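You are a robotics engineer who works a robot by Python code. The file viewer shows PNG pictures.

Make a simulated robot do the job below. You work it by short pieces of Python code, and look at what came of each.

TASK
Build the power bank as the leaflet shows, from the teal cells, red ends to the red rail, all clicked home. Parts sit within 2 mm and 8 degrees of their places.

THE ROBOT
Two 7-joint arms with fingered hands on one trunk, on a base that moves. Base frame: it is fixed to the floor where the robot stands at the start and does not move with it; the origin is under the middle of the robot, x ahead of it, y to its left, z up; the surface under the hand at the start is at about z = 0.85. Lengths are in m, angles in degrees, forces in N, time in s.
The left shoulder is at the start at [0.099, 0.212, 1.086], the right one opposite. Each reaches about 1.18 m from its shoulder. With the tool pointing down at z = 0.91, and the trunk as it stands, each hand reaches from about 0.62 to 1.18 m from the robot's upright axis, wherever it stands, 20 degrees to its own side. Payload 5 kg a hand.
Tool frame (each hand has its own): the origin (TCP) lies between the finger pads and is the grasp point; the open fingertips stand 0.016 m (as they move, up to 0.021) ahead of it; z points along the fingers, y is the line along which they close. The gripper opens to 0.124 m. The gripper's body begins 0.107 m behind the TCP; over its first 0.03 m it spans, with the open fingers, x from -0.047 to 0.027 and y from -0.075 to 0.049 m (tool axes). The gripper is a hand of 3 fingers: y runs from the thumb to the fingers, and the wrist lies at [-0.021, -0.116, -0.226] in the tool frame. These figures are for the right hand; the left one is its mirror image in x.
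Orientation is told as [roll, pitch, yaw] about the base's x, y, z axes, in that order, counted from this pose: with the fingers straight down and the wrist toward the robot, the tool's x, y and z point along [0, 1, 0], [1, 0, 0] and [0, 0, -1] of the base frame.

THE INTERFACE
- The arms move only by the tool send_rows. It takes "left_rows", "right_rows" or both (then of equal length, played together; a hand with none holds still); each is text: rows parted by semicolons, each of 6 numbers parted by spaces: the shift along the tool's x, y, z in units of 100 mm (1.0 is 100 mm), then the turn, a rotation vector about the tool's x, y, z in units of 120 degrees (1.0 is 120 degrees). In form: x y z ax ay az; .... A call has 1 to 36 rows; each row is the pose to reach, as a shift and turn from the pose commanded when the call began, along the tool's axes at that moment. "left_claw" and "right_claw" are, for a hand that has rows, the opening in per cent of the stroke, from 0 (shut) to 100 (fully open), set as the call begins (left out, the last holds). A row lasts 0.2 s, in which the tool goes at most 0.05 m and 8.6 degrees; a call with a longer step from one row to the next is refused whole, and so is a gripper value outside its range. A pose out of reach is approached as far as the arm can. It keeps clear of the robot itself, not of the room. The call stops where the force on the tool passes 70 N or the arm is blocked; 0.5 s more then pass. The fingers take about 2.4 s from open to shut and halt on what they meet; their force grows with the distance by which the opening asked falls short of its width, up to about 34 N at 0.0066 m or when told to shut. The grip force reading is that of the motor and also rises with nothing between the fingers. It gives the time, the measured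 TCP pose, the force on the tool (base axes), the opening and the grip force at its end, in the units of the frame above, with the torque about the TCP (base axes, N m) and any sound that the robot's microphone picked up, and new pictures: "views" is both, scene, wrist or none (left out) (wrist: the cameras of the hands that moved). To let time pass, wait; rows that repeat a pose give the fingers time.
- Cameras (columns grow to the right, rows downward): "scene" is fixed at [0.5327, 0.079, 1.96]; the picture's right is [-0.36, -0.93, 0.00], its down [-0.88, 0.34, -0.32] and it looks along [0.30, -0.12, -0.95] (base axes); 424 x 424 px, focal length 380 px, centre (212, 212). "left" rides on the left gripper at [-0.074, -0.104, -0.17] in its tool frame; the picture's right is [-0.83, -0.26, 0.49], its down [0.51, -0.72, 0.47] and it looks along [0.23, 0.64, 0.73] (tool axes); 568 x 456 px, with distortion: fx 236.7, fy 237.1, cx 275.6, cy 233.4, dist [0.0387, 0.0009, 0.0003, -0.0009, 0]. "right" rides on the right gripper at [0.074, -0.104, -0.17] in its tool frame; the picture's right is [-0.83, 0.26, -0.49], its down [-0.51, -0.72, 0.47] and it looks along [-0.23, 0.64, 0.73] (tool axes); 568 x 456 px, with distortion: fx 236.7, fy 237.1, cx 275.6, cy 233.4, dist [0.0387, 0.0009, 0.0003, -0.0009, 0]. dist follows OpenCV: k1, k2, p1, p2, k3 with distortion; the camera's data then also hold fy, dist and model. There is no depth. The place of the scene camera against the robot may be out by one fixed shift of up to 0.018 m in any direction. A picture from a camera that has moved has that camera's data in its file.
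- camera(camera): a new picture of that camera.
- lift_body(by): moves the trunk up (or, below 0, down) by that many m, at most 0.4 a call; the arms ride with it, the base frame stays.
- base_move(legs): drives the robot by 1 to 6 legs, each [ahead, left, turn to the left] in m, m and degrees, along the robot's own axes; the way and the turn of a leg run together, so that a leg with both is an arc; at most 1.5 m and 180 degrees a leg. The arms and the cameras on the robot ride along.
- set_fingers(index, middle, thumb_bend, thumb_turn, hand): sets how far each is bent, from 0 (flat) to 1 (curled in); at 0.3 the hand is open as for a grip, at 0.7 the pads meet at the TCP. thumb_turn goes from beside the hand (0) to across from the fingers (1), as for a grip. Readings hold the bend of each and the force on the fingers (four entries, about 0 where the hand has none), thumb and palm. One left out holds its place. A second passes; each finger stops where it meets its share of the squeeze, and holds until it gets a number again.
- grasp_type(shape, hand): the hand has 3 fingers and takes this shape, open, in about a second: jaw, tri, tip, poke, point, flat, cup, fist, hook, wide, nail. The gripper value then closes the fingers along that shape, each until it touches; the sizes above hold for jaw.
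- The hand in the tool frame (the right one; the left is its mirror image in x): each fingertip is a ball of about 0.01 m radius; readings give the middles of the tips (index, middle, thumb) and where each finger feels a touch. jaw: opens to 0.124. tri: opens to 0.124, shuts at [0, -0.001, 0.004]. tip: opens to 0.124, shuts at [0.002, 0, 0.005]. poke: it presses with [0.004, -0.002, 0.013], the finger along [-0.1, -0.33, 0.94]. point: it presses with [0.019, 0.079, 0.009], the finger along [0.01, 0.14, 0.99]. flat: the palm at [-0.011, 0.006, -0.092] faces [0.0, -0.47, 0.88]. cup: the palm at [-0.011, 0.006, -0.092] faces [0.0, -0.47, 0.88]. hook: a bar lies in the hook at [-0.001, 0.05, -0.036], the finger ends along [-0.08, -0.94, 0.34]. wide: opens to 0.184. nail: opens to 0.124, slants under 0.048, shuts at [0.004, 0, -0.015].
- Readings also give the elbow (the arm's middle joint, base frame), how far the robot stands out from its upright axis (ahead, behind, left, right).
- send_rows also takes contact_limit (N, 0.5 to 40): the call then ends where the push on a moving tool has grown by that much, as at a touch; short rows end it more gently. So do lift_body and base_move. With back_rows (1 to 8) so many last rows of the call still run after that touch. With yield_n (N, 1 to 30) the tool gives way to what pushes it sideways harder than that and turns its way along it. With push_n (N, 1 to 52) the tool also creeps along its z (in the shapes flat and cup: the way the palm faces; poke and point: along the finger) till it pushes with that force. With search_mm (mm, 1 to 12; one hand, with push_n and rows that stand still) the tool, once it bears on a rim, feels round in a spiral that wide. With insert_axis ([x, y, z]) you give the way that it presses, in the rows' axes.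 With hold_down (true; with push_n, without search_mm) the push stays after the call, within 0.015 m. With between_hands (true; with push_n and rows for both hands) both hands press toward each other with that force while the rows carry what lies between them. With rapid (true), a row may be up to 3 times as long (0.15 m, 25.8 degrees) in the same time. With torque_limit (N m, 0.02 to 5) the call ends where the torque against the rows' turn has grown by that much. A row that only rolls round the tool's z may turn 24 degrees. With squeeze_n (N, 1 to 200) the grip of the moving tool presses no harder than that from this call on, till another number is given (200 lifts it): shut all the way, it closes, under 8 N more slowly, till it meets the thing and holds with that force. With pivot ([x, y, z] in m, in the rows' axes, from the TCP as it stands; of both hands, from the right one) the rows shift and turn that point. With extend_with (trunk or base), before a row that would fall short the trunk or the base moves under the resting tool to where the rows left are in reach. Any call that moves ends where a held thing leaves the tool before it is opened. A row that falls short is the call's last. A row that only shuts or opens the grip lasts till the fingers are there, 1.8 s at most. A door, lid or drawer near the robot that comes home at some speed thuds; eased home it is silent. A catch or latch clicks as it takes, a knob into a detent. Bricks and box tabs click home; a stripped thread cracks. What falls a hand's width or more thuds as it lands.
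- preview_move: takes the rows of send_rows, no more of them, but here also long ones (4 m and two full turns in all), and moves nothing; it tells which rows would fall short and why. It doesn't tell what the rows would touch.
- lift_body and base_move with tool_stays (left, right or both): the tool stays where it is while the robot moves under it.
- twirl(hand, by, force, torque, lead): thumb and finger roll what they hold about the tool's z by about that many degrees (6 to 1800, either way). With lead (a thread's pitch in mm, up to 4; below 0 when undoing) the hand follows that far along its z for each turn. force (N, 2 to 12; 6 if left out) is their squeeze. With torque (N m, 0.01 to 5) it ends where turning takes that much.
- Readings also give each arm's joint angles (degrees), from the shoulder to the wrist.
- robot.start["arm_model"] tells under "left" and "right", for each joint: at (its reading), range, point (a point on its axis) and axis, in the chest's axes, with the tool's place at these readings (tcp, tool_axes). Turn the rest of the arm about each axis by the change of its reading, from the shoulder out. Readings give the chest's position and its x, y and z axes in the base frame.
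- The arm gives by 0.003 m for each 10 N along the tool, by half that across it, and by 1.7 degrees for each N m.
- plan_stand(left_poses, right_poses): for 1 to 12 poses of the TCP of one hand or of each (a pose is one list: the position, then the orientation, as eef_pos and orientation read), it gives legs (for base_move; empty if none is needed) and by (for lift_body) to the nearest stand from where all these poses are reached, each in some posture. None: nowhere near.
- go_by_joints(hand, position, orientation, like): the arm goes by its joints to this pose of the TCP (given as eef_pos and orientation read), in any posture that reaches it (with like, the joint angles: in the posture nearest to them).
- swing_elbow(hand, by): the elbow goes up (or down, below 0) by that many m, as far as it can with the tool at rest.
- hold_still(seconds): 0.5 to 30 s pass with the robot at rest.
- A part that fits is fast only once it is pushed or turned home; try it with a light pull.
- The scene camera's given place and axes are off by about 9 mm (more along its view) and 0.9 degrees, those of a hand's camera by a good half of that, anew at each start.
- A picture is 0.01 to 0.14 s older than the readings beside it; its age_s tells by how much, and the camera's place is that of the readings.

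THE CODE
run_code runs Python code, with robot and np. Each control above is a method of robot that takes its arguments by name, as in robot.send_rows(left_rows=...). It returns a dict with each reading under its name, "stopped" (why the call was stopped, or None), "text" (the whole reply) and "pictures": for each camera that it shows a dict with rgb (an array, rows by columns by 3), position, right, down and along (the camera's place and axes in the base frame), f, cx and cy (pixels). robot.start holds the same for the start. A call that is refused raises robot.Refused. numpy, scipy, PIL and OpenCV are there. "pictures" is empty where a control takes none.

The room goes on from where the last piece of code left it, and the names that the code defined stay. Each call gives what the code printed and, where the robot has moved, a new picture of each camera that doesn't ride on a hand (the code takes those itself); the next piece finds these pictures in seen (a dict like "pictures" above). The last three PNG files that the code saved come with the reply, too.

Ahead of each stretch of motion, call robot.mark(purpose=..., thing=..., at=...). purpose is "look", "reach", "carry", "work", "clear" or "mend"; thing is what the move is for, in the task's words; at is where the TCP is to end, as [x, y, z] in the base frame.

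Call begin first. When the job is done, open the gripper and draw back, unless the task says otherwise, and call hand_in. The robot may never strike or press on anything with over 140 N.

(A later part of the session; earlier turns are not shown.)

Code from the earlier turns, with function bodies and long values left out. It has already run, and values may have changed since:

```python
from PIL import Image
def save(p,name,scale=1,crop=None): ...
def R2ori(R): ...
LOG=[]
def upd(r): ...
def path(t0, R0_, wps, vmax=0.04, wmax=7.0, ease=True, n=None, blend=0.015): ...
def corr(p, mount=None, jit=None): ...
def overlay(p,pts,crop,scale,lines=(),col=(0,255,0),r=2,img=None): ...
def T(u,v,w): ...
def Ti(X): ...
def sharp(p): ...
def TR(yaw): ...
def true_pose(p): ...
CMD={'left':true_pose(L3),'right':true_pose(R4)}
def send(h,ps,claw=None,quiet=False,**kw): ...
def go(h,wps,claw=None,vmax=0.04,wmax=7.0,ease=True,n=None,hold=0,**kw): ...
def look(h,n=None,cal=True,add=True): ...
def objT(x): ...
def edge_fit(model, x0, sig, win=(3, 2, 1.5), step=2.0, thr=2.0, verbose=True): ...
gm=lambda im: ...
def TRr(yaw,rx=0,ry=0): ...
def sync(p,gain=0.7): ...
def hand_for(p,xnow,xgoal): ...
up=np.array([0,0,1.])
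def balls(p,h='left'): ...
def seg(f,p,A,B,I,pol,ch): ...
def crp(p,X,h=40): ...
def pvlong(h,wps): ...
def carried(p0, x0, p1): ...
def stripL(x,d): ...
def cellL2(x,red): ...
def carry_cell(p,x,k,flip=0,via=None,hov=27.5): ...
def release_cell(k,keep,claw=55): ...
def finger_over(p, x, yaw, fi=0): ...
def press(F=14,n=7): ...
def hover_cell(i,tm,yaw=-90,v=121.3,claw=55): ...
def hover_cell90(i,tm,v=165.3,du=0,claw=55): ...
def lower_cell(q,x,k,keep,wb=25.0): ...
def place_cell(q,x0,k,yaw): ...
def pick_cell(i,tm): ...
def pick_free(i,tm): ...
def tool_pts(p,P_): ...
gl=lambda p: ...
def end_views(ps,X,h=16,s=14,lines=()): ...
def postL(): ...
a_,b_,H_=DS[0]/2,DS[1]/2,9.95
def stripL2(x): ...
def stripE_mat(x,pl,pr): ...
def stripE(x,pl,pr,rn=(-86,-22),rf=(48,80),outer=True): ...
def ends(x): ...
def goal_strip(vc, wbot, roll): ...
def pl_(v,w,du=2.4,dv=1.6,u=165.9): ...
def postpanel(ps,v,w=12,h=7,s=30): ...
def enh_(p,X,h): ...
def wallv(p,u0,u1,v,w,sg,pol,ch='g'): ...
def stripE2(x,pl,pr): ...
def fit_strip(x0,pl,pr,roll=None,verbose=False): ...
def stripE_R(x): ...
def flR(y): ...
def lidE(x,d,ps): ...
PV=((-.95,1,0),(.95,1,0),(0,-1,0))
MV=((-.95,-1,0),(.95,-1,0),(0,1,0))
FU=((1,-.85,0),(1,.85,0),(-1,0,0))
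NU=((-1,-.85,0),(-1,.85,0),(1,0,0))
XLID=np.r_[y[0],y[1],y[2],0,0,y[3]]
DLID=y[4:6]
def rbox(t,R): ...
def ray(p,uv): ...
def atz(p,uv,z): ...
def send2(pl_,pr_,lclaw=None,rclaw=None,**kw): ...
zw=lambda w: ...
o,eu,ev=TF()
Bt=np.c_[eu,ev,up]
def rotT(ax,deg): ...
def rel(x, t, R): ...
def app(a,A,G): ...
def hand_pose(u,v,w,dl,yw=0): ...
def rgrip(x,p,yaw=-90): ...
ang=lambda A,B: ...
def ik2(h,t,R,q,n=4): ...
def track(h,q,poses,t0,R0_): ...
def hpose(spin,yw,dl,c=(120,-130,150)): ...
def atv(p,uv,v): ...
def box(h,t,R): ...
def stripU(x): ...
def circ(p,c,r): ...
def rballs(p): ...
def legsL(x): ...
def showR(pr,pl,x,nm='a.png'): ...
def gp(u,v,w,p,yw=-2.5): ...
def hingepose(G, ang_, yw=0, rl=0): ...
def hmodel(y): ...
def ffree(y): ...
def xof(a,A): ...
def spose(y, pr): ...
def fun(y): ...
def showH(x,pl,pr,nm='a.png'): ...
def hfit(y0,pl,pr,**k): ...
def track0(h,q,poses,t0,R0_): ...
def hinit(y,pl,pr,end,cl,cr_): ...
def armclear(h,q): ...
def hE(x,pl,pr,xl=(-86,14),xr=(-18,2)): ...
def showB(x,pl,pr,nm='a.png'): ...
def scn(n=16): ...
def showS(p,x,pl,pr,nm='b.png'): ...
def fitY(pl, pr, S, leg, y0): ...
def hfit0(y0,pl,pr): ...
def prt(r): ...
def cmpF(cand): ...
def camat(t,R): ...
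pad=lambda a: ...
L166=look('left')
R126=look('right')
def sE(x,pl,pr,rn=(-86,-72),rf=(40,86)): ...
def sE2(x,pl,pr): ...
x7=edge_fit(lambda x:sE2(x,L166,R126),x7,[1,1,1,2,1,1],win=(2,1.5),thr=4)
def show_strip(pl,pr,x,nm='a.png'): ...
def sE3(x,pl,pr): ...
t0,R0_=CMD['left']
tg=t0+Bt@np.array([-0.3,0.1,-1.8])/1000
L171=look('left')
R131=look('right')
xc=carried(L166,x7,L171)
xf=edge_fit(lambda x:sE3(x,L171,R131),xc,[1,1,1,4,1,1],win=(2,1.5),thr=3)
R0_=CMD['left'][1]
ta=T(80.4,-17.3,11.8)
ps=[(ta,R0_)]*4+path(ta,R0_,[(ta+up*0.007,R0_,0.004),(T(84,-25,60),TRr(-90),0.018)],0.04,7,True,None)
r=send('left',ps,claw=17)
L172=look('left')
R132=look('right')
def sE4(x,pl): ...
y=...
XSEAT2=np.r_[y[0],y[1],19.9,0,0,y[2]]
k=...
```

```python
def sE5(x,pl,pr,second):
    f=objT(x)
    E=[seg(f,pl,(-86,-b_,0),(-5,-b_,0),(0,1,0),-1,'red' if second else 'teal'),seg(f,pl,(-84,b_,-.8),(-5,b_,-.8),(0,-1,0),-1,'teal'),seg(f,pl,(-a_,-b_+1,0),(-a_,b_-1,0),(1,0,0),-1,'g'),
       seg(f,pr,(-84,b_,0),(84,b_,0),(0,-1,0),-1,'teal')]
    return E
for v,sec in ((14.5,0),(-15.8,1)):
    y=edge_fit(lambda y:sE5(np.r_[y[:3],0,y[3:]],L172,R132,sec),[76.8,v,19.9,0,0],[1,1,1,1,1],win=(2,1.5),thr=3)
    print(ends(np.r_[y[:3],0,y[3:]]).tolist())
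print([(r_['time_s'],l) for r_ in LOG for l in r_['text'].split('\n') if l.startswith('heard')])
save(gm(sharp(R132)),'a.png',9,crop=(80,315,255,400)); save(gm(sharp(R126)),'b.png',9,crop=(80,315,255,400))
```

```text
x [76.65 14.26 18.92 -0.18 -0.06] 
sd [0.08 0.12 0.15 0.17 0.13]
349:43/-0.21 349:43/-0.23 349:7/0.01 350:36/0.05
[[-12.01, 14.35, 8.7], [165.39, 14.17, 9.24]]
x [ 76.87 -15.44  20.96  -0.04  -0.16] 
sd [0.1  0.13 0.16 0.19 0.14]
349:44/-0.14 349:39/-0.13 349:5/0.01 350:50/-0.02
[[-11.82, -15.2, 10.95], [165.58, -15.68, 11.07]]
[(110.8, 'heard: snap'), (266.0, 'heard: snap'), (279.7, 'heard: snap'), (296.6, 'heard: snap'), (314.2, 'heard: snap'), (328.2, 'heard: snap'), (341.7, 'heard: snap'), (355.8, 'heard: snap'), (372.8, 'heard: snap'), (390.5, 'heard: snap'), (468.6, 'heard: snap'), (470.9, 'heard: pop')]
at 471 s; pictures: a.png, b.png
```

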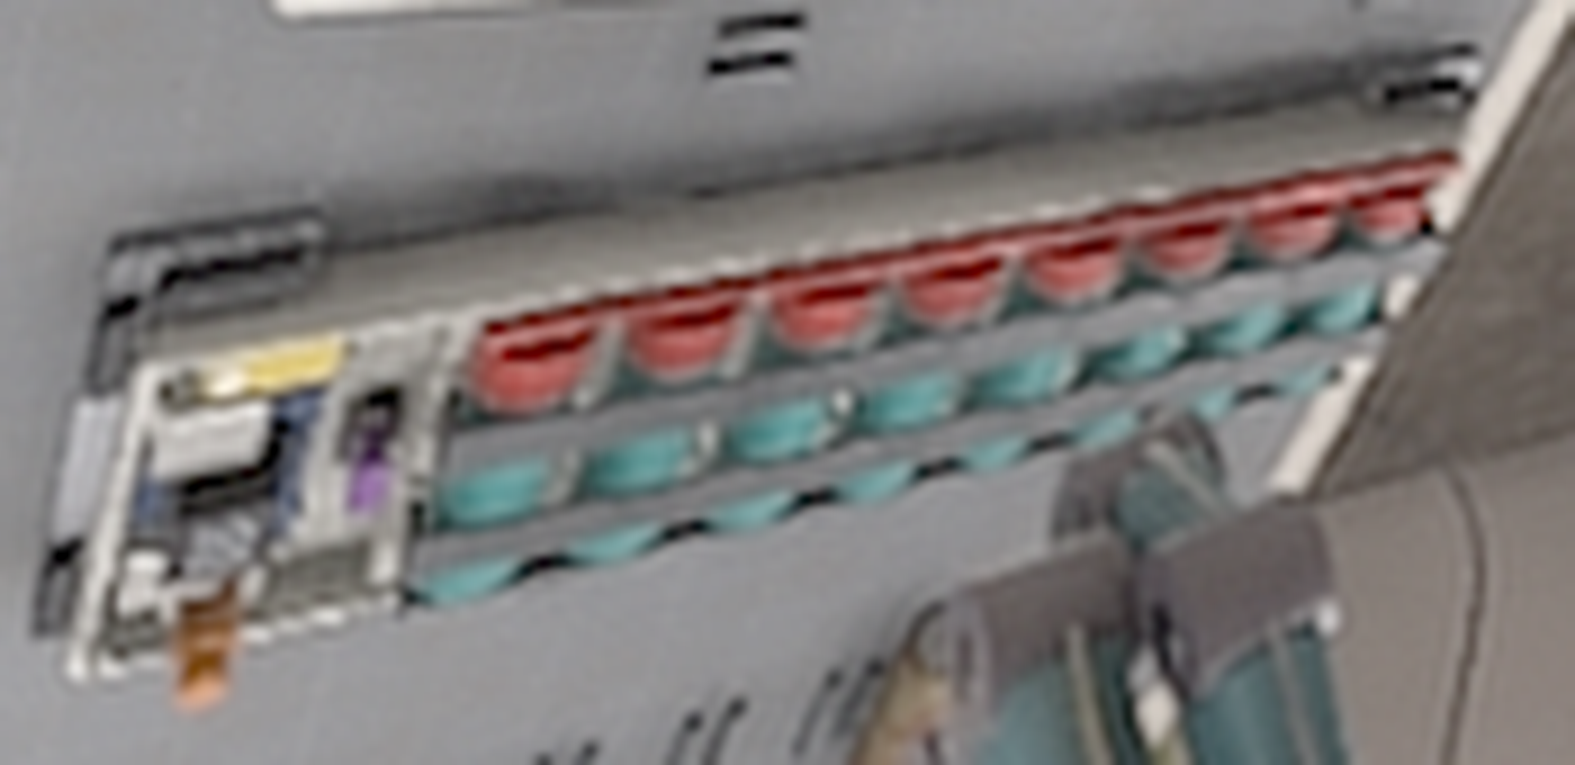

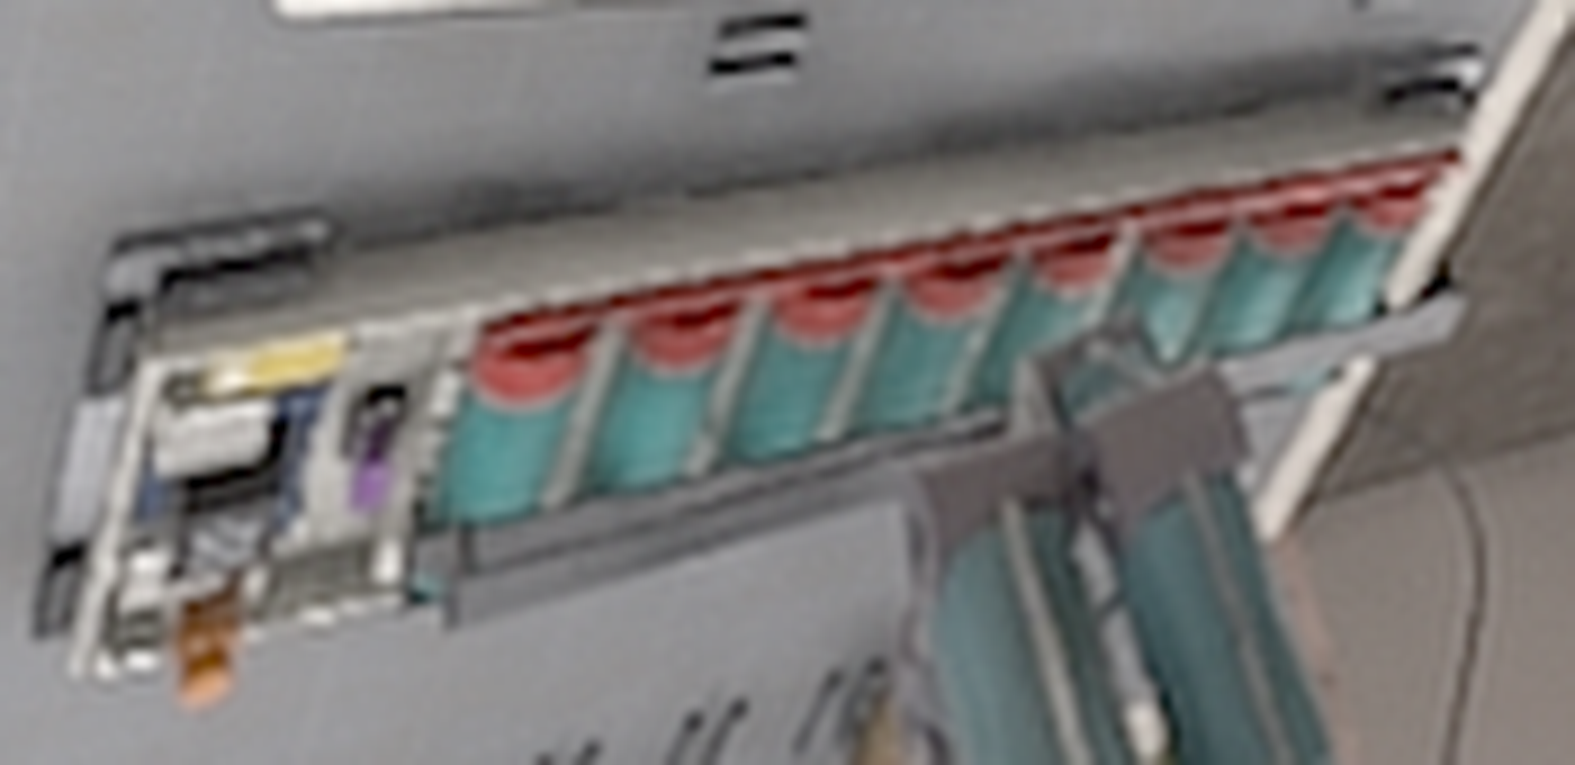

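```python
Rp=TRr(-90,2); tp_=T(81,-16.8,17.5)
robot.mark(purpose='mend',thing='right strip',at=[float(a) for a in T(81,-16.8,13)])
r=go('left',[(tp_+up*0.008,Rp,0.015),(tp_,Rp,0.005)],claw=0,hold=1)
L173=look('left'); print(np.round(Ti(balls(L173)),1))
sync(L173,0.5)
r=send('left',[(T(81,-16.8,w),Rp) for w in (15.5,13.8,12.4,11.2,10.2,10.2)],contact_limit=9)
L174=look('left'); R133=look('right')
```

```text
t 472.6 stop: None | left T [ 79.  -17.3  16.4] z 0.884 [0.0, 2.1, -100.3] F [-0.5, 0.3, 1.6] open 0.0001 g 5.0 [0.0, 0.1, 0.0, 0.0, 0.0, 0.1]
pic 351 left 67 0 med 0.08 jit [0.86 0.39 0.62] [-0.07 -0.04  0.03] sd [0.04 0.03 0.07] | T [ 79.86 -16.69  17.18] [   0.01    2.   -100.28] | true-cmd [-1.14  0.11 -0.32] [-0.   -0.01  0.15]
[[ 73.7 -24.6  30.6]
 [ 92.7 -16.3  76. ]
 [ 77.2  -9.3  33.2]]
t 474.2 stop: stopped in row 6 (left hand): the force on the tool changed by as much as was asked; the commanded pose now lies on the row's line, as far along as the tool got | left T [ 80.8 -19.2  15.2] z 0.8828 [0.0, 2.1, -100.3] F [-0.4, -0.4, 4.1] open 0.0001 g 4.8 [0.1, 0.0, 0.0, 0.1, 0.0, 0.0]
   > heard: snap
   > stopped in row 6 (left hand): the force on the tool changed by as much as was asked; the commanded pose now lies on the row's line, as far along as the tool got
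pic 352 left 60 0 med 0.07 jit [0.14 0.96 0.52] [-0.04  0.08  0.01] sd [0.04 0.03 0.08] | T [ 81.39 -17.85  15.17] [   0.      1.95 -100.29] | true-cmd [ 0.56  1.36 -0.02] [-0.14  0.02  0.01]
pic 353 right 87 0 med 0.10 jit [ 2.28 -0.48 -0.49] [-0.02  0.12  0.09] sd [0.15 0.17 0.19] | T [  93.7  -277.65  133.8 ] [ -47.59   47.91 -149.67] | true-cmd [ 1.31 -1.75  2.12] [-0.05  0.37  0.24]
at 474 s; pictures: scene
```

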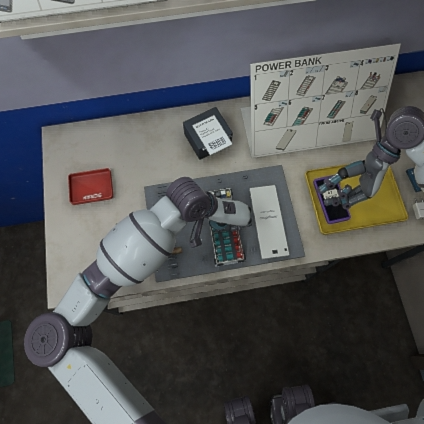

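```python
Rl_=TR(-90+XLID[5])
robot.mark(purpose='reach',thing='lid',at=[float(a) for a in T(88,-137.4,8.5)])
t0,R0_=CMD['left']
r=go('left',[(t0+up*0.012,R0_,0.008),(T(86,-45,65),Rl_,0.025)])
r=upd(robot.grasp_type(shape='jaw',hand='left')); print(r['left_fingertips'],[l for l in r['text'].split('\n') if 'heard' in l])
L175=look('left'); R134=look('right'); save(L175,'b.png',2)
for v,sec in ((14.5,0),(-15.8,1)):
    y=edge_fit(lambda y:sE5(np.r_[y[:3],0,y[3:]],L175,R134,sec),[76.8,v,19.5,0,0],[1,1,1,1,1],win=(2,1.5),thr=3)
Image.fromarray(np.hstack([overlay(corr(p),[],crp(p,T(188,0,14),h),720//(2*h),[],img=gm(sharp(p))) for p,h in ((L175,45),(R134,36))])).save('a.png')
```

```text
t 475.7 stop: None | left T [ 85.  -44.4  64.6] z 0.9322 [0.0, -0.3, -102.6] F [0.1, -0.1, -0.1] open 0.0001 g 4.5 [0.1, 0.0, 0.0, 0.0, 0.0, 0.1]
[[-0.0072, 0.0687, 0.0056], [0.0166, 0.0665, 0.005], [0.0005, -0.0687, 0.0034]] []
pic 354 left 52 0 med 0.10 jit [ 0.17  0.39 -0.29] [ 0.05  0.05 -0.05] sd [0.08 0.09 0.11] | T [ 86.23 -43.02  63.81] [  -0.05   -0.32 -102.67] | true-cmd [ 0.23  1.98 -1.19] [-0.31  0.12 -0.08]
pic 355 right 93 0 med 0.10 jit [ 2.36 -0.59 -0.22] [-0.03  0.18  0.07] sd [0.16 0.19 0.18] | T [  94.15 -277.78  133.84] [ -47.63   47.85 -149.72] | true-cmd [ 1.76 -1.88  2.16] [-0.06  0.44  0.22]
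x [76.92 14.38 19.19  0.1  -0.09] 
sd [0.1  0.11 0.19 0.23 0.12]
354:46/-0.25 354:45/-0.21 354:7/0.01 355:26/0.04
x [ 77.07 -15.51  19.94   0.05   0.03] 
sd [0.12 0.13 0.23 0.27 0.15]
354:45/-0.15 354:41/-0.16 354:6/0.10 355:35/0.03
at 477 s; pictures: scene, b.png, a.png
```

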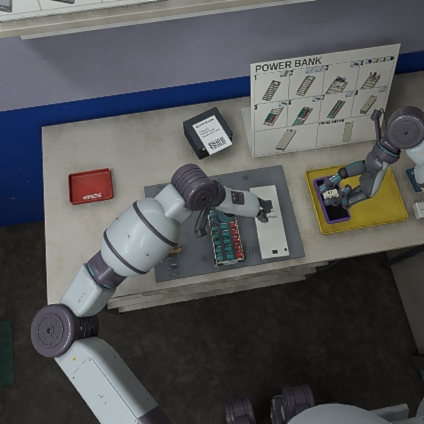

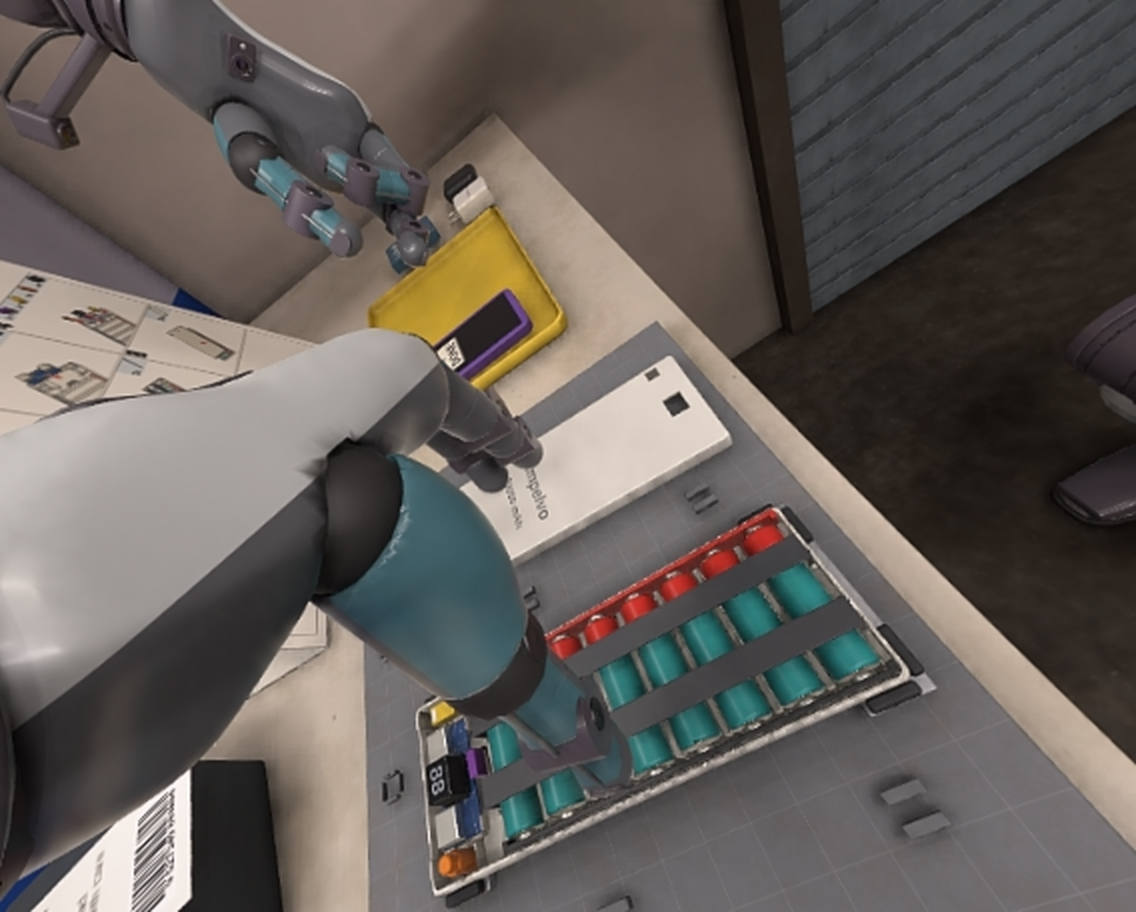

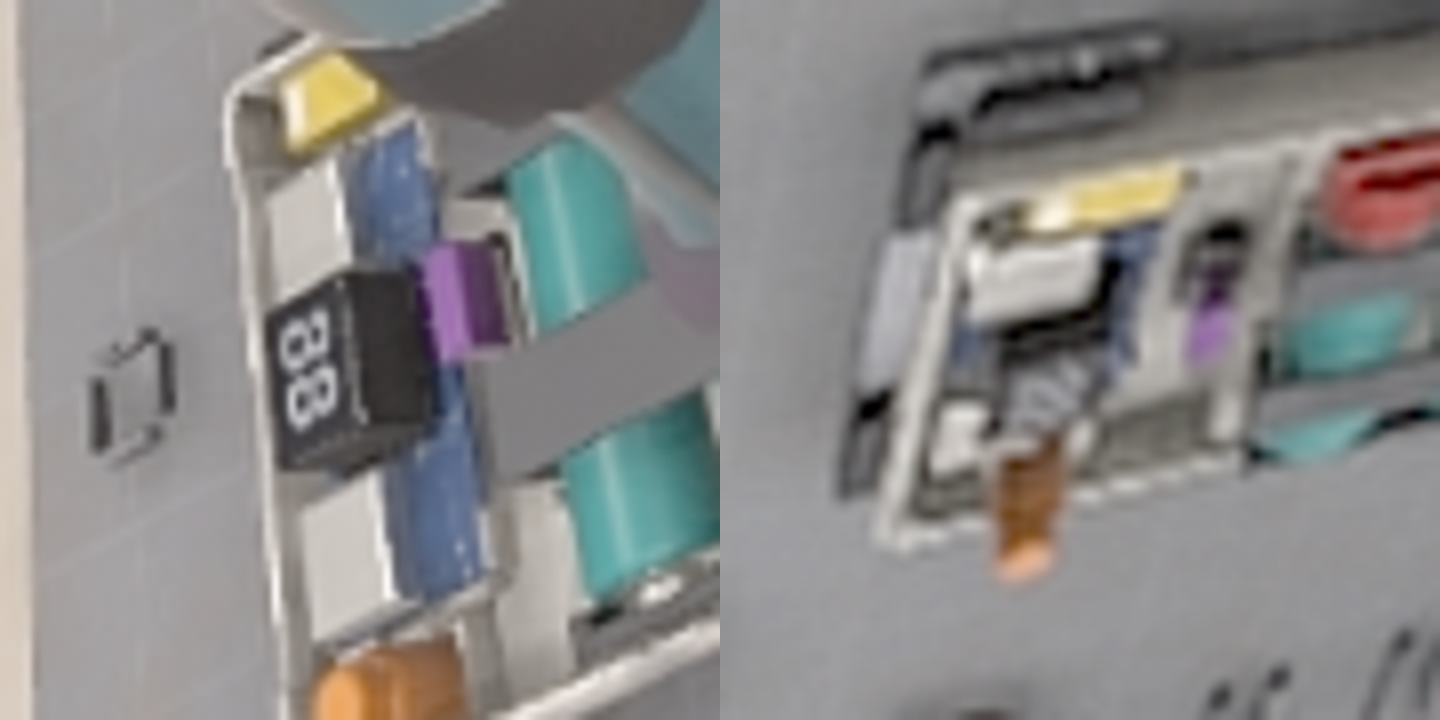

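```python
XT=np.r_[96.4,-0.6,11.8,0,0,-0.1]; DT=[223.2,80.0]
Ls=stripL(XT,DT)+[(l,(255,0,0)) for l in stripL(XT,DLID)]
f=objT(XT)
P_=[(L175,f((-108,36,0))),(L175,f((-108,-36,0))),(L175,f((108,36,0))),(L175,f((108,-36,0)))]
Image.fromarray(np.vstack([np.hstack([overlay(corr(p),[],crp(p,X,14),16,L_,img=gm(sharp(p))) for p,X in P_]) for L_ in (Ls,[])])).save('a.png')
f=objT(XLID); Ls=stripL(XLID,DLID)+stripL(np.r_[XLID[:2],-8,XLID[3:]],DLID)
P_=[(L175,f((-108,36,0))),(L175,f((-108,-36,0))),(R134,f((108,36,0))),(R134,f((108,-36,0)))]
Image.fromarray(np.vstack([np.hstack([overlay(corr(p),[],crp(p,X,14),16,L_,img=gm(sharp(p))) for p,X in P_]) for L_ in (Ls,[])])).save('b.png')
print(PV,MV,FU,NU)
```

```text
((-0.95, 1, 0), (0.95, 1, 0), (0, -1, 0)) ((-0.95, -1, 0), (0.95, -1, 0), (0, 1, 0)) ((1, -0.85, 0), (1, 0.85, 0), (-1, 0, 0)) ((-1, -0.85, 0), (-1, 0.85, 0), (1, 0, 0))
at 477 s; pictures: a.png, b.png
```

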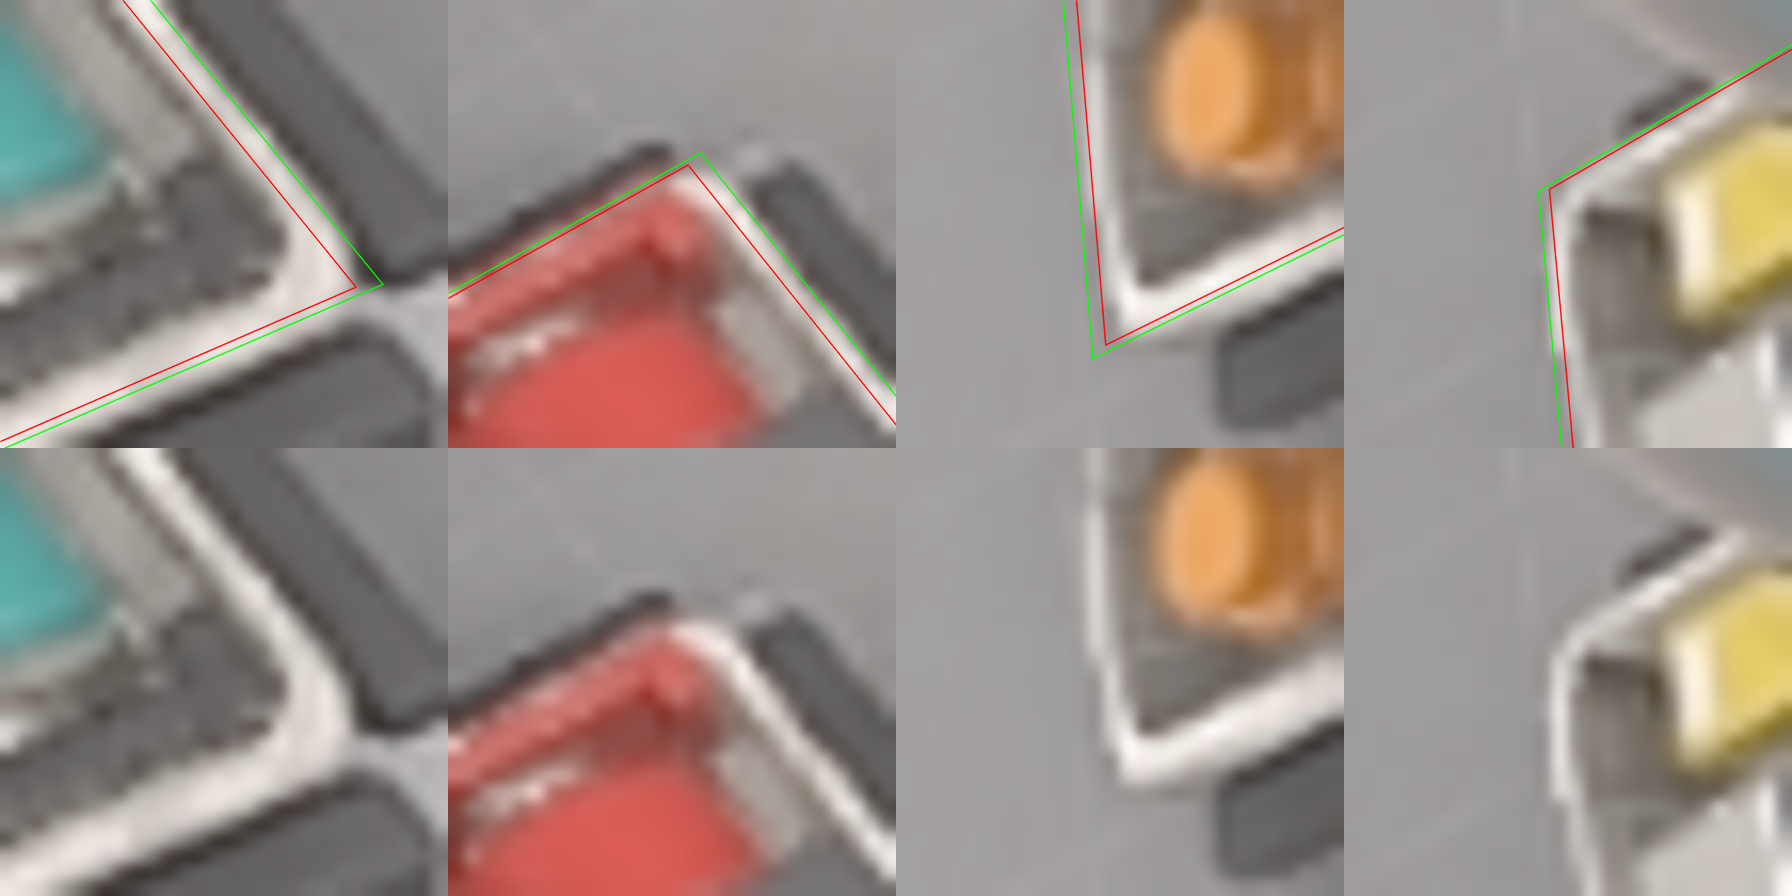

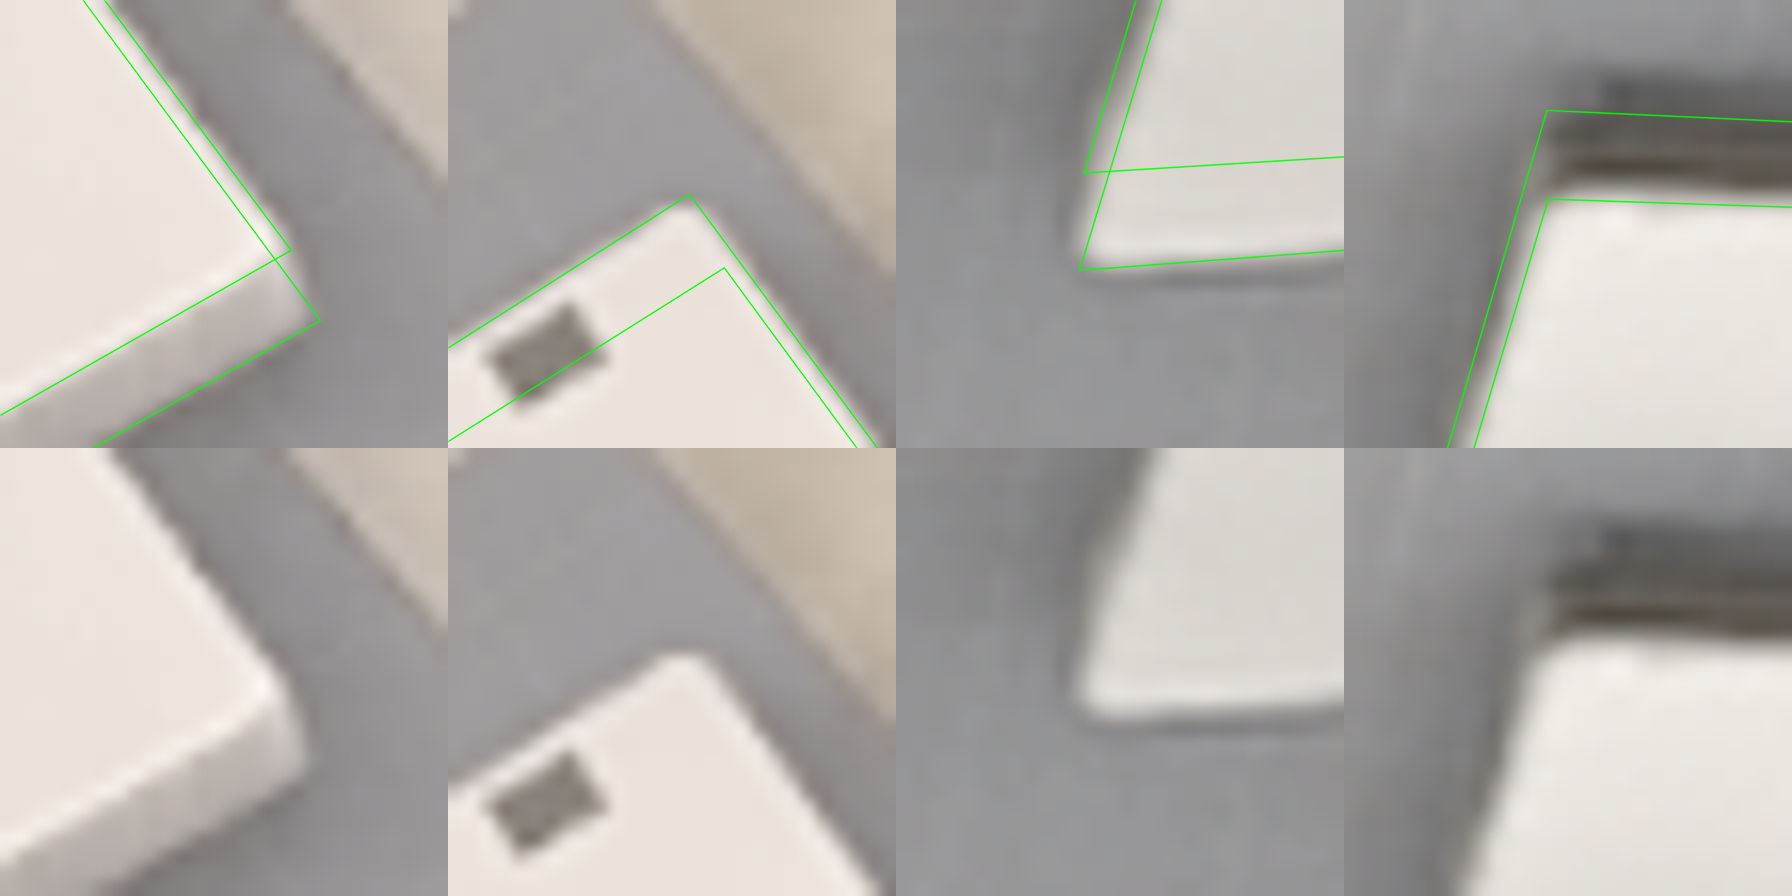

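```python
def trE(y):
    f=objT(np.r_[y[0],y[1],11.8,0,0,y[2]]); a,b=y[3]/2,39.8; p=L175
    return [seg(f,p,(-a,20,0),(-a,35,0),(1,0,0),1,'g'),seg(f,p,(-a,-35,0),(-a,-24,0),(1,0,0),1,'g'),seg(f,p,(a,12,0),(a,34,0),(-1,0,0),1,'g'),seg(f,p,(a,-34,0),(a,-15,0),(-1,0,0),1,'g'),seg(f,p,(98,-b,0),(107,-b,0),(0,1,0),1,'g')]
y=edge_fit(trE,[96,-0.6,-0.12,221.6],[1,.5,.1,1],win=(1.5,1),thr=4)
XT=np.r_[y[0],-0.6,11.8,0,0,-0.12]
f=objT(XLID); tl_=f((-1.0,0,0)); tl_=np.r_[tl_[:2],zw(22)]+ev*0.001
wps=[(tl_+up*0.02+ev*0.015,Rl_),(tl_,Rl_,0.015)]
r=go('left',wps,claw=78,hold=1); print(r['left_fingertips'])
L176=look('left'); print(np.round(Ti(balls(L176)),1)); save(L176,'a.png',2)
```

```text
x [ 95.81  -0.53  -0.04 222.13] 
sd [0.05 0.18 0.07 0.11]
354:12/-0.03 354:6/0.04 354:15/0.06 354:10/-0.07 354:4/-0.00
t 478.6 stop: None | left T [  88.2 -133.6   21.2] z 0.8888 [0.1, -0.3, -102.6] F [0.3, -0.6, 0.7] open 0.0975 g 0.1 [0.0, 0.0, 0.1, 0.0, 0.0, 0.1]
[[-0.0081, 0.058, 0.005], [0.0162, 0.0585, 0.0055], [0.0, -0.0584, 0.0036]]
pic 356 left 56 0 med 0.12 jit [ 0.2  -0.37  0.49] [ 0.04  0.08 -0.05] sd [0.06 0.05 0.11] | T [  87.84 -133.43   21.99] [  -0.02   -0.26 -102.65] | true-cmd [ 1.    2.94 -0.01] [-0.25  0.08 -0.06]
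[[  78.1 -192.6   16.6]
 [ 102.4 -194.1   16.1]
 [  90.8  -76.6   17.4]]
at 479 s; pictures: scene, a.png
```

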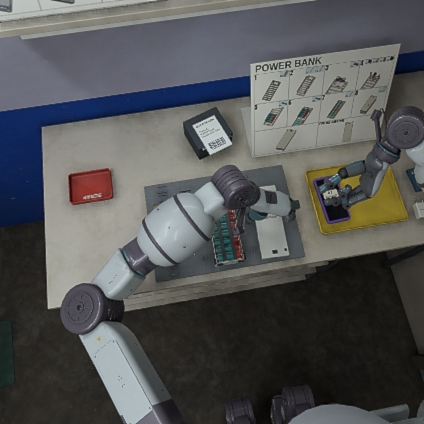

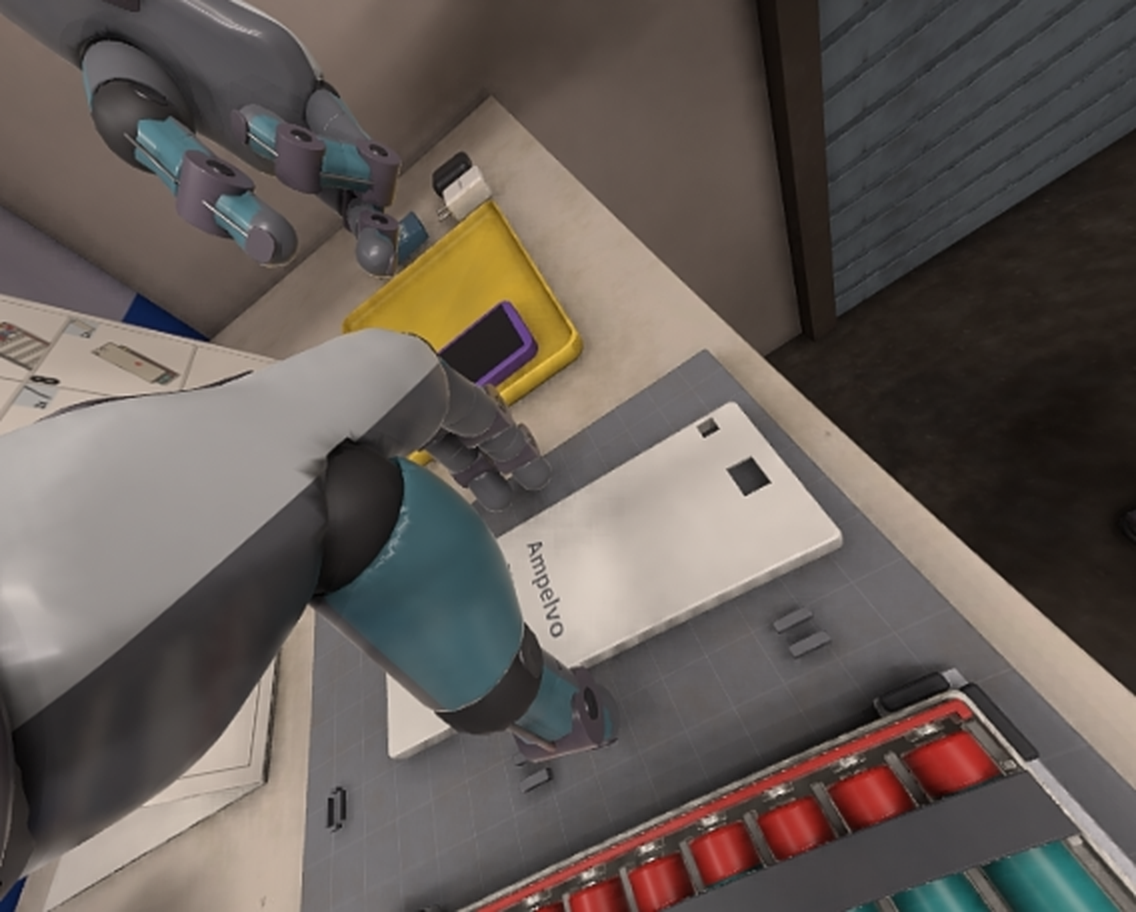

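```python
sync(L176,0.6)
tg=T(85.6,-135.6,7.6)
r=go('left',[(tg+up*0.004,Rl_,0.005),(tg,Rl_,0.002)],hold=1,contact_limit=5)
L177=look('left'); print(np.round(Ti(balls(L177)),1),r['left_fingertips'])
```

```text
t 480.4 stop: None | left T [  84.8 -136.     9.1] z 0.8767 [0.2, -0.3, -102.6] F [1.6, -0.5, 3.0] open 0.0968 g 0.0 [0.0, 3.5, 0.1, 0.0, 0.0, 0.0]
   > left_touch: [-, [0.0109, 0.0575, 0.0161], -]
pic 357 left 55 0 med 0.11 jit [0.77 0.7  0.03] [ 0.1  -0.02  0.04] sd [0.05 0.05 0.1 ] | T [  85.6  -135.88    8.24] [   0.23   -0.27 -102.57] | true-cmd [-0.   -0.28  0.64] [-0.31 -0.16  0.03]
[[  76.  -195.1    2.8]
 [ 100.3 -196.5    2.4]
 [  88.4  -79.1    3.7]] [[-0.0081, 0.058, 0.005], [0.0162, 0.0585, 0.0055], [0.0, -0.0584, 0.0036]]
at 480 s; pictures: scene
```

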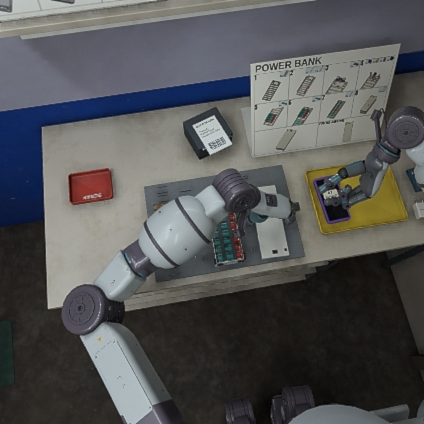

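```python
def prt3(r):
    tp=np.array(r['left_fingertips'])*1000
    print(r['time_s'],'open',r['left_opening'],'g',r['left_gripper_force'],[r['left_finger forces'][i] for i in (0,1,4)],'F',r['left_ft_force'],'M',r['left_torque'],np.round(tp,1).tolist(),[None if a is None else np.round(np.array(a)*1000,1).tolist() for a in LOG[-1].get('left_touch',[])],[l for l in LOG[-1]['text'].split('\n') if 'heard' in l or 'stopped' in l])
r=send('left',[CMD['left']]*6,claw=0,squeeze_n=8,quiet=True); prt3(r)
L178=look('left'); R135=look('right'); print(np.round(Ti(balls(L178)),1))
def lid_show(x,P_,nm='a.png',extra=()):
    f=objT(x); a,b=DLID[0]/2,DLID[1]/2
    Ls=stripL(x,DLID)+[(f(np.array([[-a,-b,-9.65],[a,-b,-9.65],[a,b,-9.65],[-a,b,-9.65],[-a,-b,-9.65]])),(0,160,255))]+list(extra)
    Image.fromarray(np.vstack([np.hstack([overlay(corr(p),[],crp(p,f(X),16),14,L_,img=gm(sharp(p))) for p,X in P_]) for L_ in (Ls,[])])).save(nm)
lid_show(XLID,[(L178,(-108,36,-3)),(L178,(-108,-36,-3)),(L178,(108,36,-3)),(R135,(108,-36,-3))])
```

```text
482.2 open 0.0759 g 8.1 [3.8, 4.9, 7.3] F [0.4, -0.7, 4.6] M [-0.04, -0.05, 0.0] [[-8.8, 48.6, 5.0], [15.9, 49.2, 5.2], [0.0, -47.8, 4.4]] [[-8.4, 40.8, 5.6], [12.4, 44.7, 11.8], [-1.1, -41.2, 6.9]] []
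pic 358 left 56 0 med 0.11 jit [ 1.76  0.1  -0.15] [ 0.04 -0.01 -0.05] sd [0.05 0.05 0.1 ] | T [  85.18 -135.89    8.58] [   0.19   -0.11 -102.66] | true-cmd [-0.42 -0.29  0.98] [-0.15 -0.16 -0.07]
pic 359 right 88 0 med 0.11 jit [ 2.18 -0.65 -0.26] [-0.03  0.11  0.07] sd [0.17 0.2  0.22] | T [  93.66 -277.94  134.03] [ -47.58   47.92 -149.68] | true-cmd [ 1.27 -2.04  2.35] [-0.06  0.37  0.23]
[[  75.2 -185.6    3. ]
 [  99.8 -187.2    2.8]
 [  87.7  -89.7    3.4]]
at 482 s; pictures: scene, a.png
```

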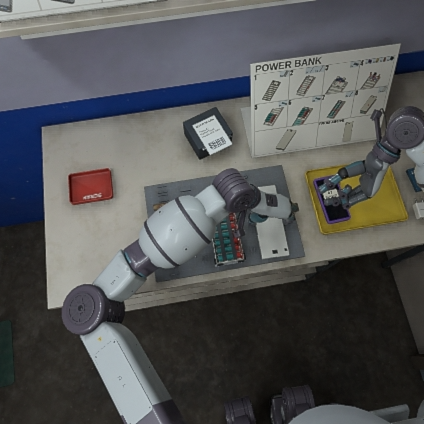

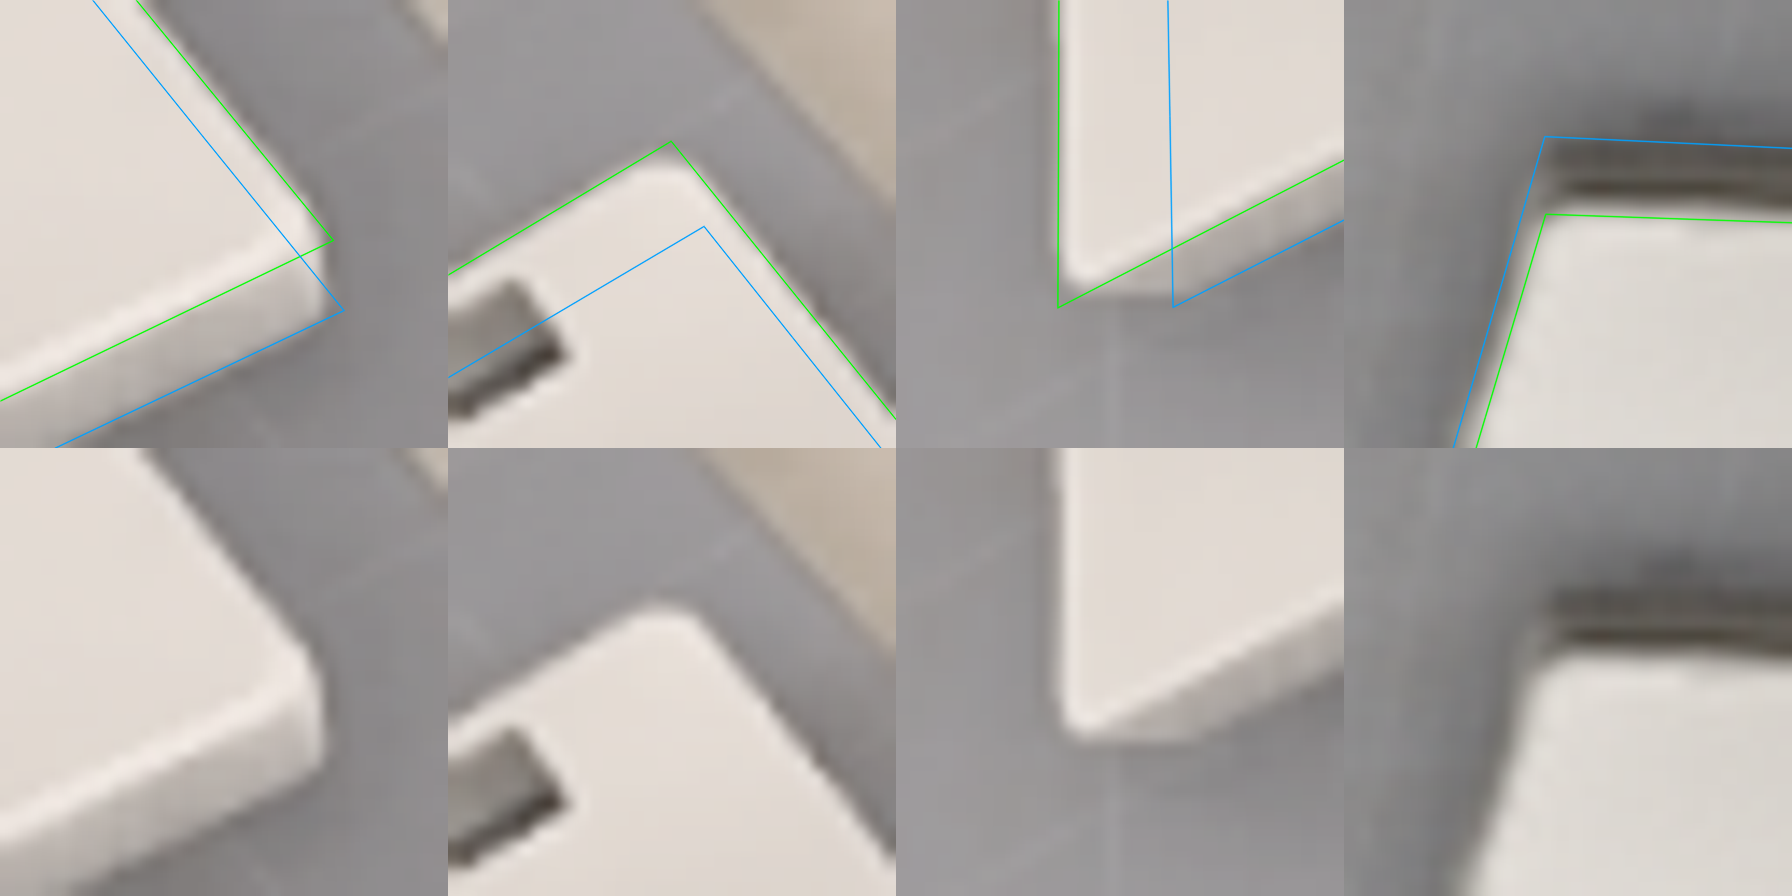

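```python
XG=np.r_[XT[0],XT[1],11.8+9.65,0,0,180+XT[5]]
tS,RS=hand_for(L178,XLID,XG); print(np.round(Ti(tS),1),np.round(R2ori(RS),1))
t0,R0_=CMD['left']
Rz=lambda d:rotT((0,0,1),d)@R0_
wq=[(T(86,-125,55),Rz(10)),(T(90,-75,62),Rz(65)),(T(95,-20,62),Rz(125)),(tS+up*0.03,RS)]
r_=pvlong('left',[(t0+up*0.02,R0_)]+wq+[(tS,RS)])
if 'every row is in reach' in r_['text']:
    robot.mark(purpose='carry',thing='lid',at=[float(a) for a in tS])
    r=go('left',[(t0+up*0.006,R0_,0.003),(t0+up*0.02,R0_,0.007)],hold=1,quiet=True); prt3(r)
    L179=look('left'); R136=look('right'); xl=carried(L178,XLID,L179); print(np.round(xl,2))
    lid_show(xl,[(L179,(-108,36,-3)),(L179,(-108,-36,-3)),(L179,(108,36,-3)),(R136,(108,-36,-3))])
```

```text
[98.5 -2.  28.4] [ 0.2 -0.1 79.4]
10 every row is in reach
left fingertips at the last pose, as now bent (base frame): [[0.849, -0.025, 0.89], [0.825, -0.02, 0.89], [0.824, -0.117, 0.891]]
483.7 open 0.0759 g 8.3 [3.8, 3.2, 6.7] F [-0.5, 0.2, -0.2] M [-0.01, 0.02, -0.03] [[-8.8, 48.6, 5.0], [15.9, 49.2, 5.2], [0.0, -47.8, 4.4]] [[-7.6, 40.7, 6.4], [15.2, 40.7, 5.1], [-0.6, -38.8, 6.3]] []
pic 360 left 47 0 med 0.16 jit [ 0.88  0.45 -0.03] [ 0.05  0.03 -0.04] sd [0.07 0.07 0.19] | T [  86.34 -136.08   26.8 ] [   0.07    0.06 -102.6 ] | true-cmd [ 0.74 -0.48 -0.8 ] [ 0.04 -0.08 -0.01]
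pic 361 right 86 0 med 0.14 jit [ 1.94 -1.02 -0.35] [-0.05  0.05  0.09] sd [0.15 0.19 0.24] | T [  93.88 -278.36  133.72] [ -47.52   47.96 -149.62] | true-cmd [ 1.48 -2.46  2.04] [-0.08  0.31  0.24]
[  88.98 -137.58   19.86    0.17    0.11   -2.11]
at 484 s; pictures: scene, a.png
```

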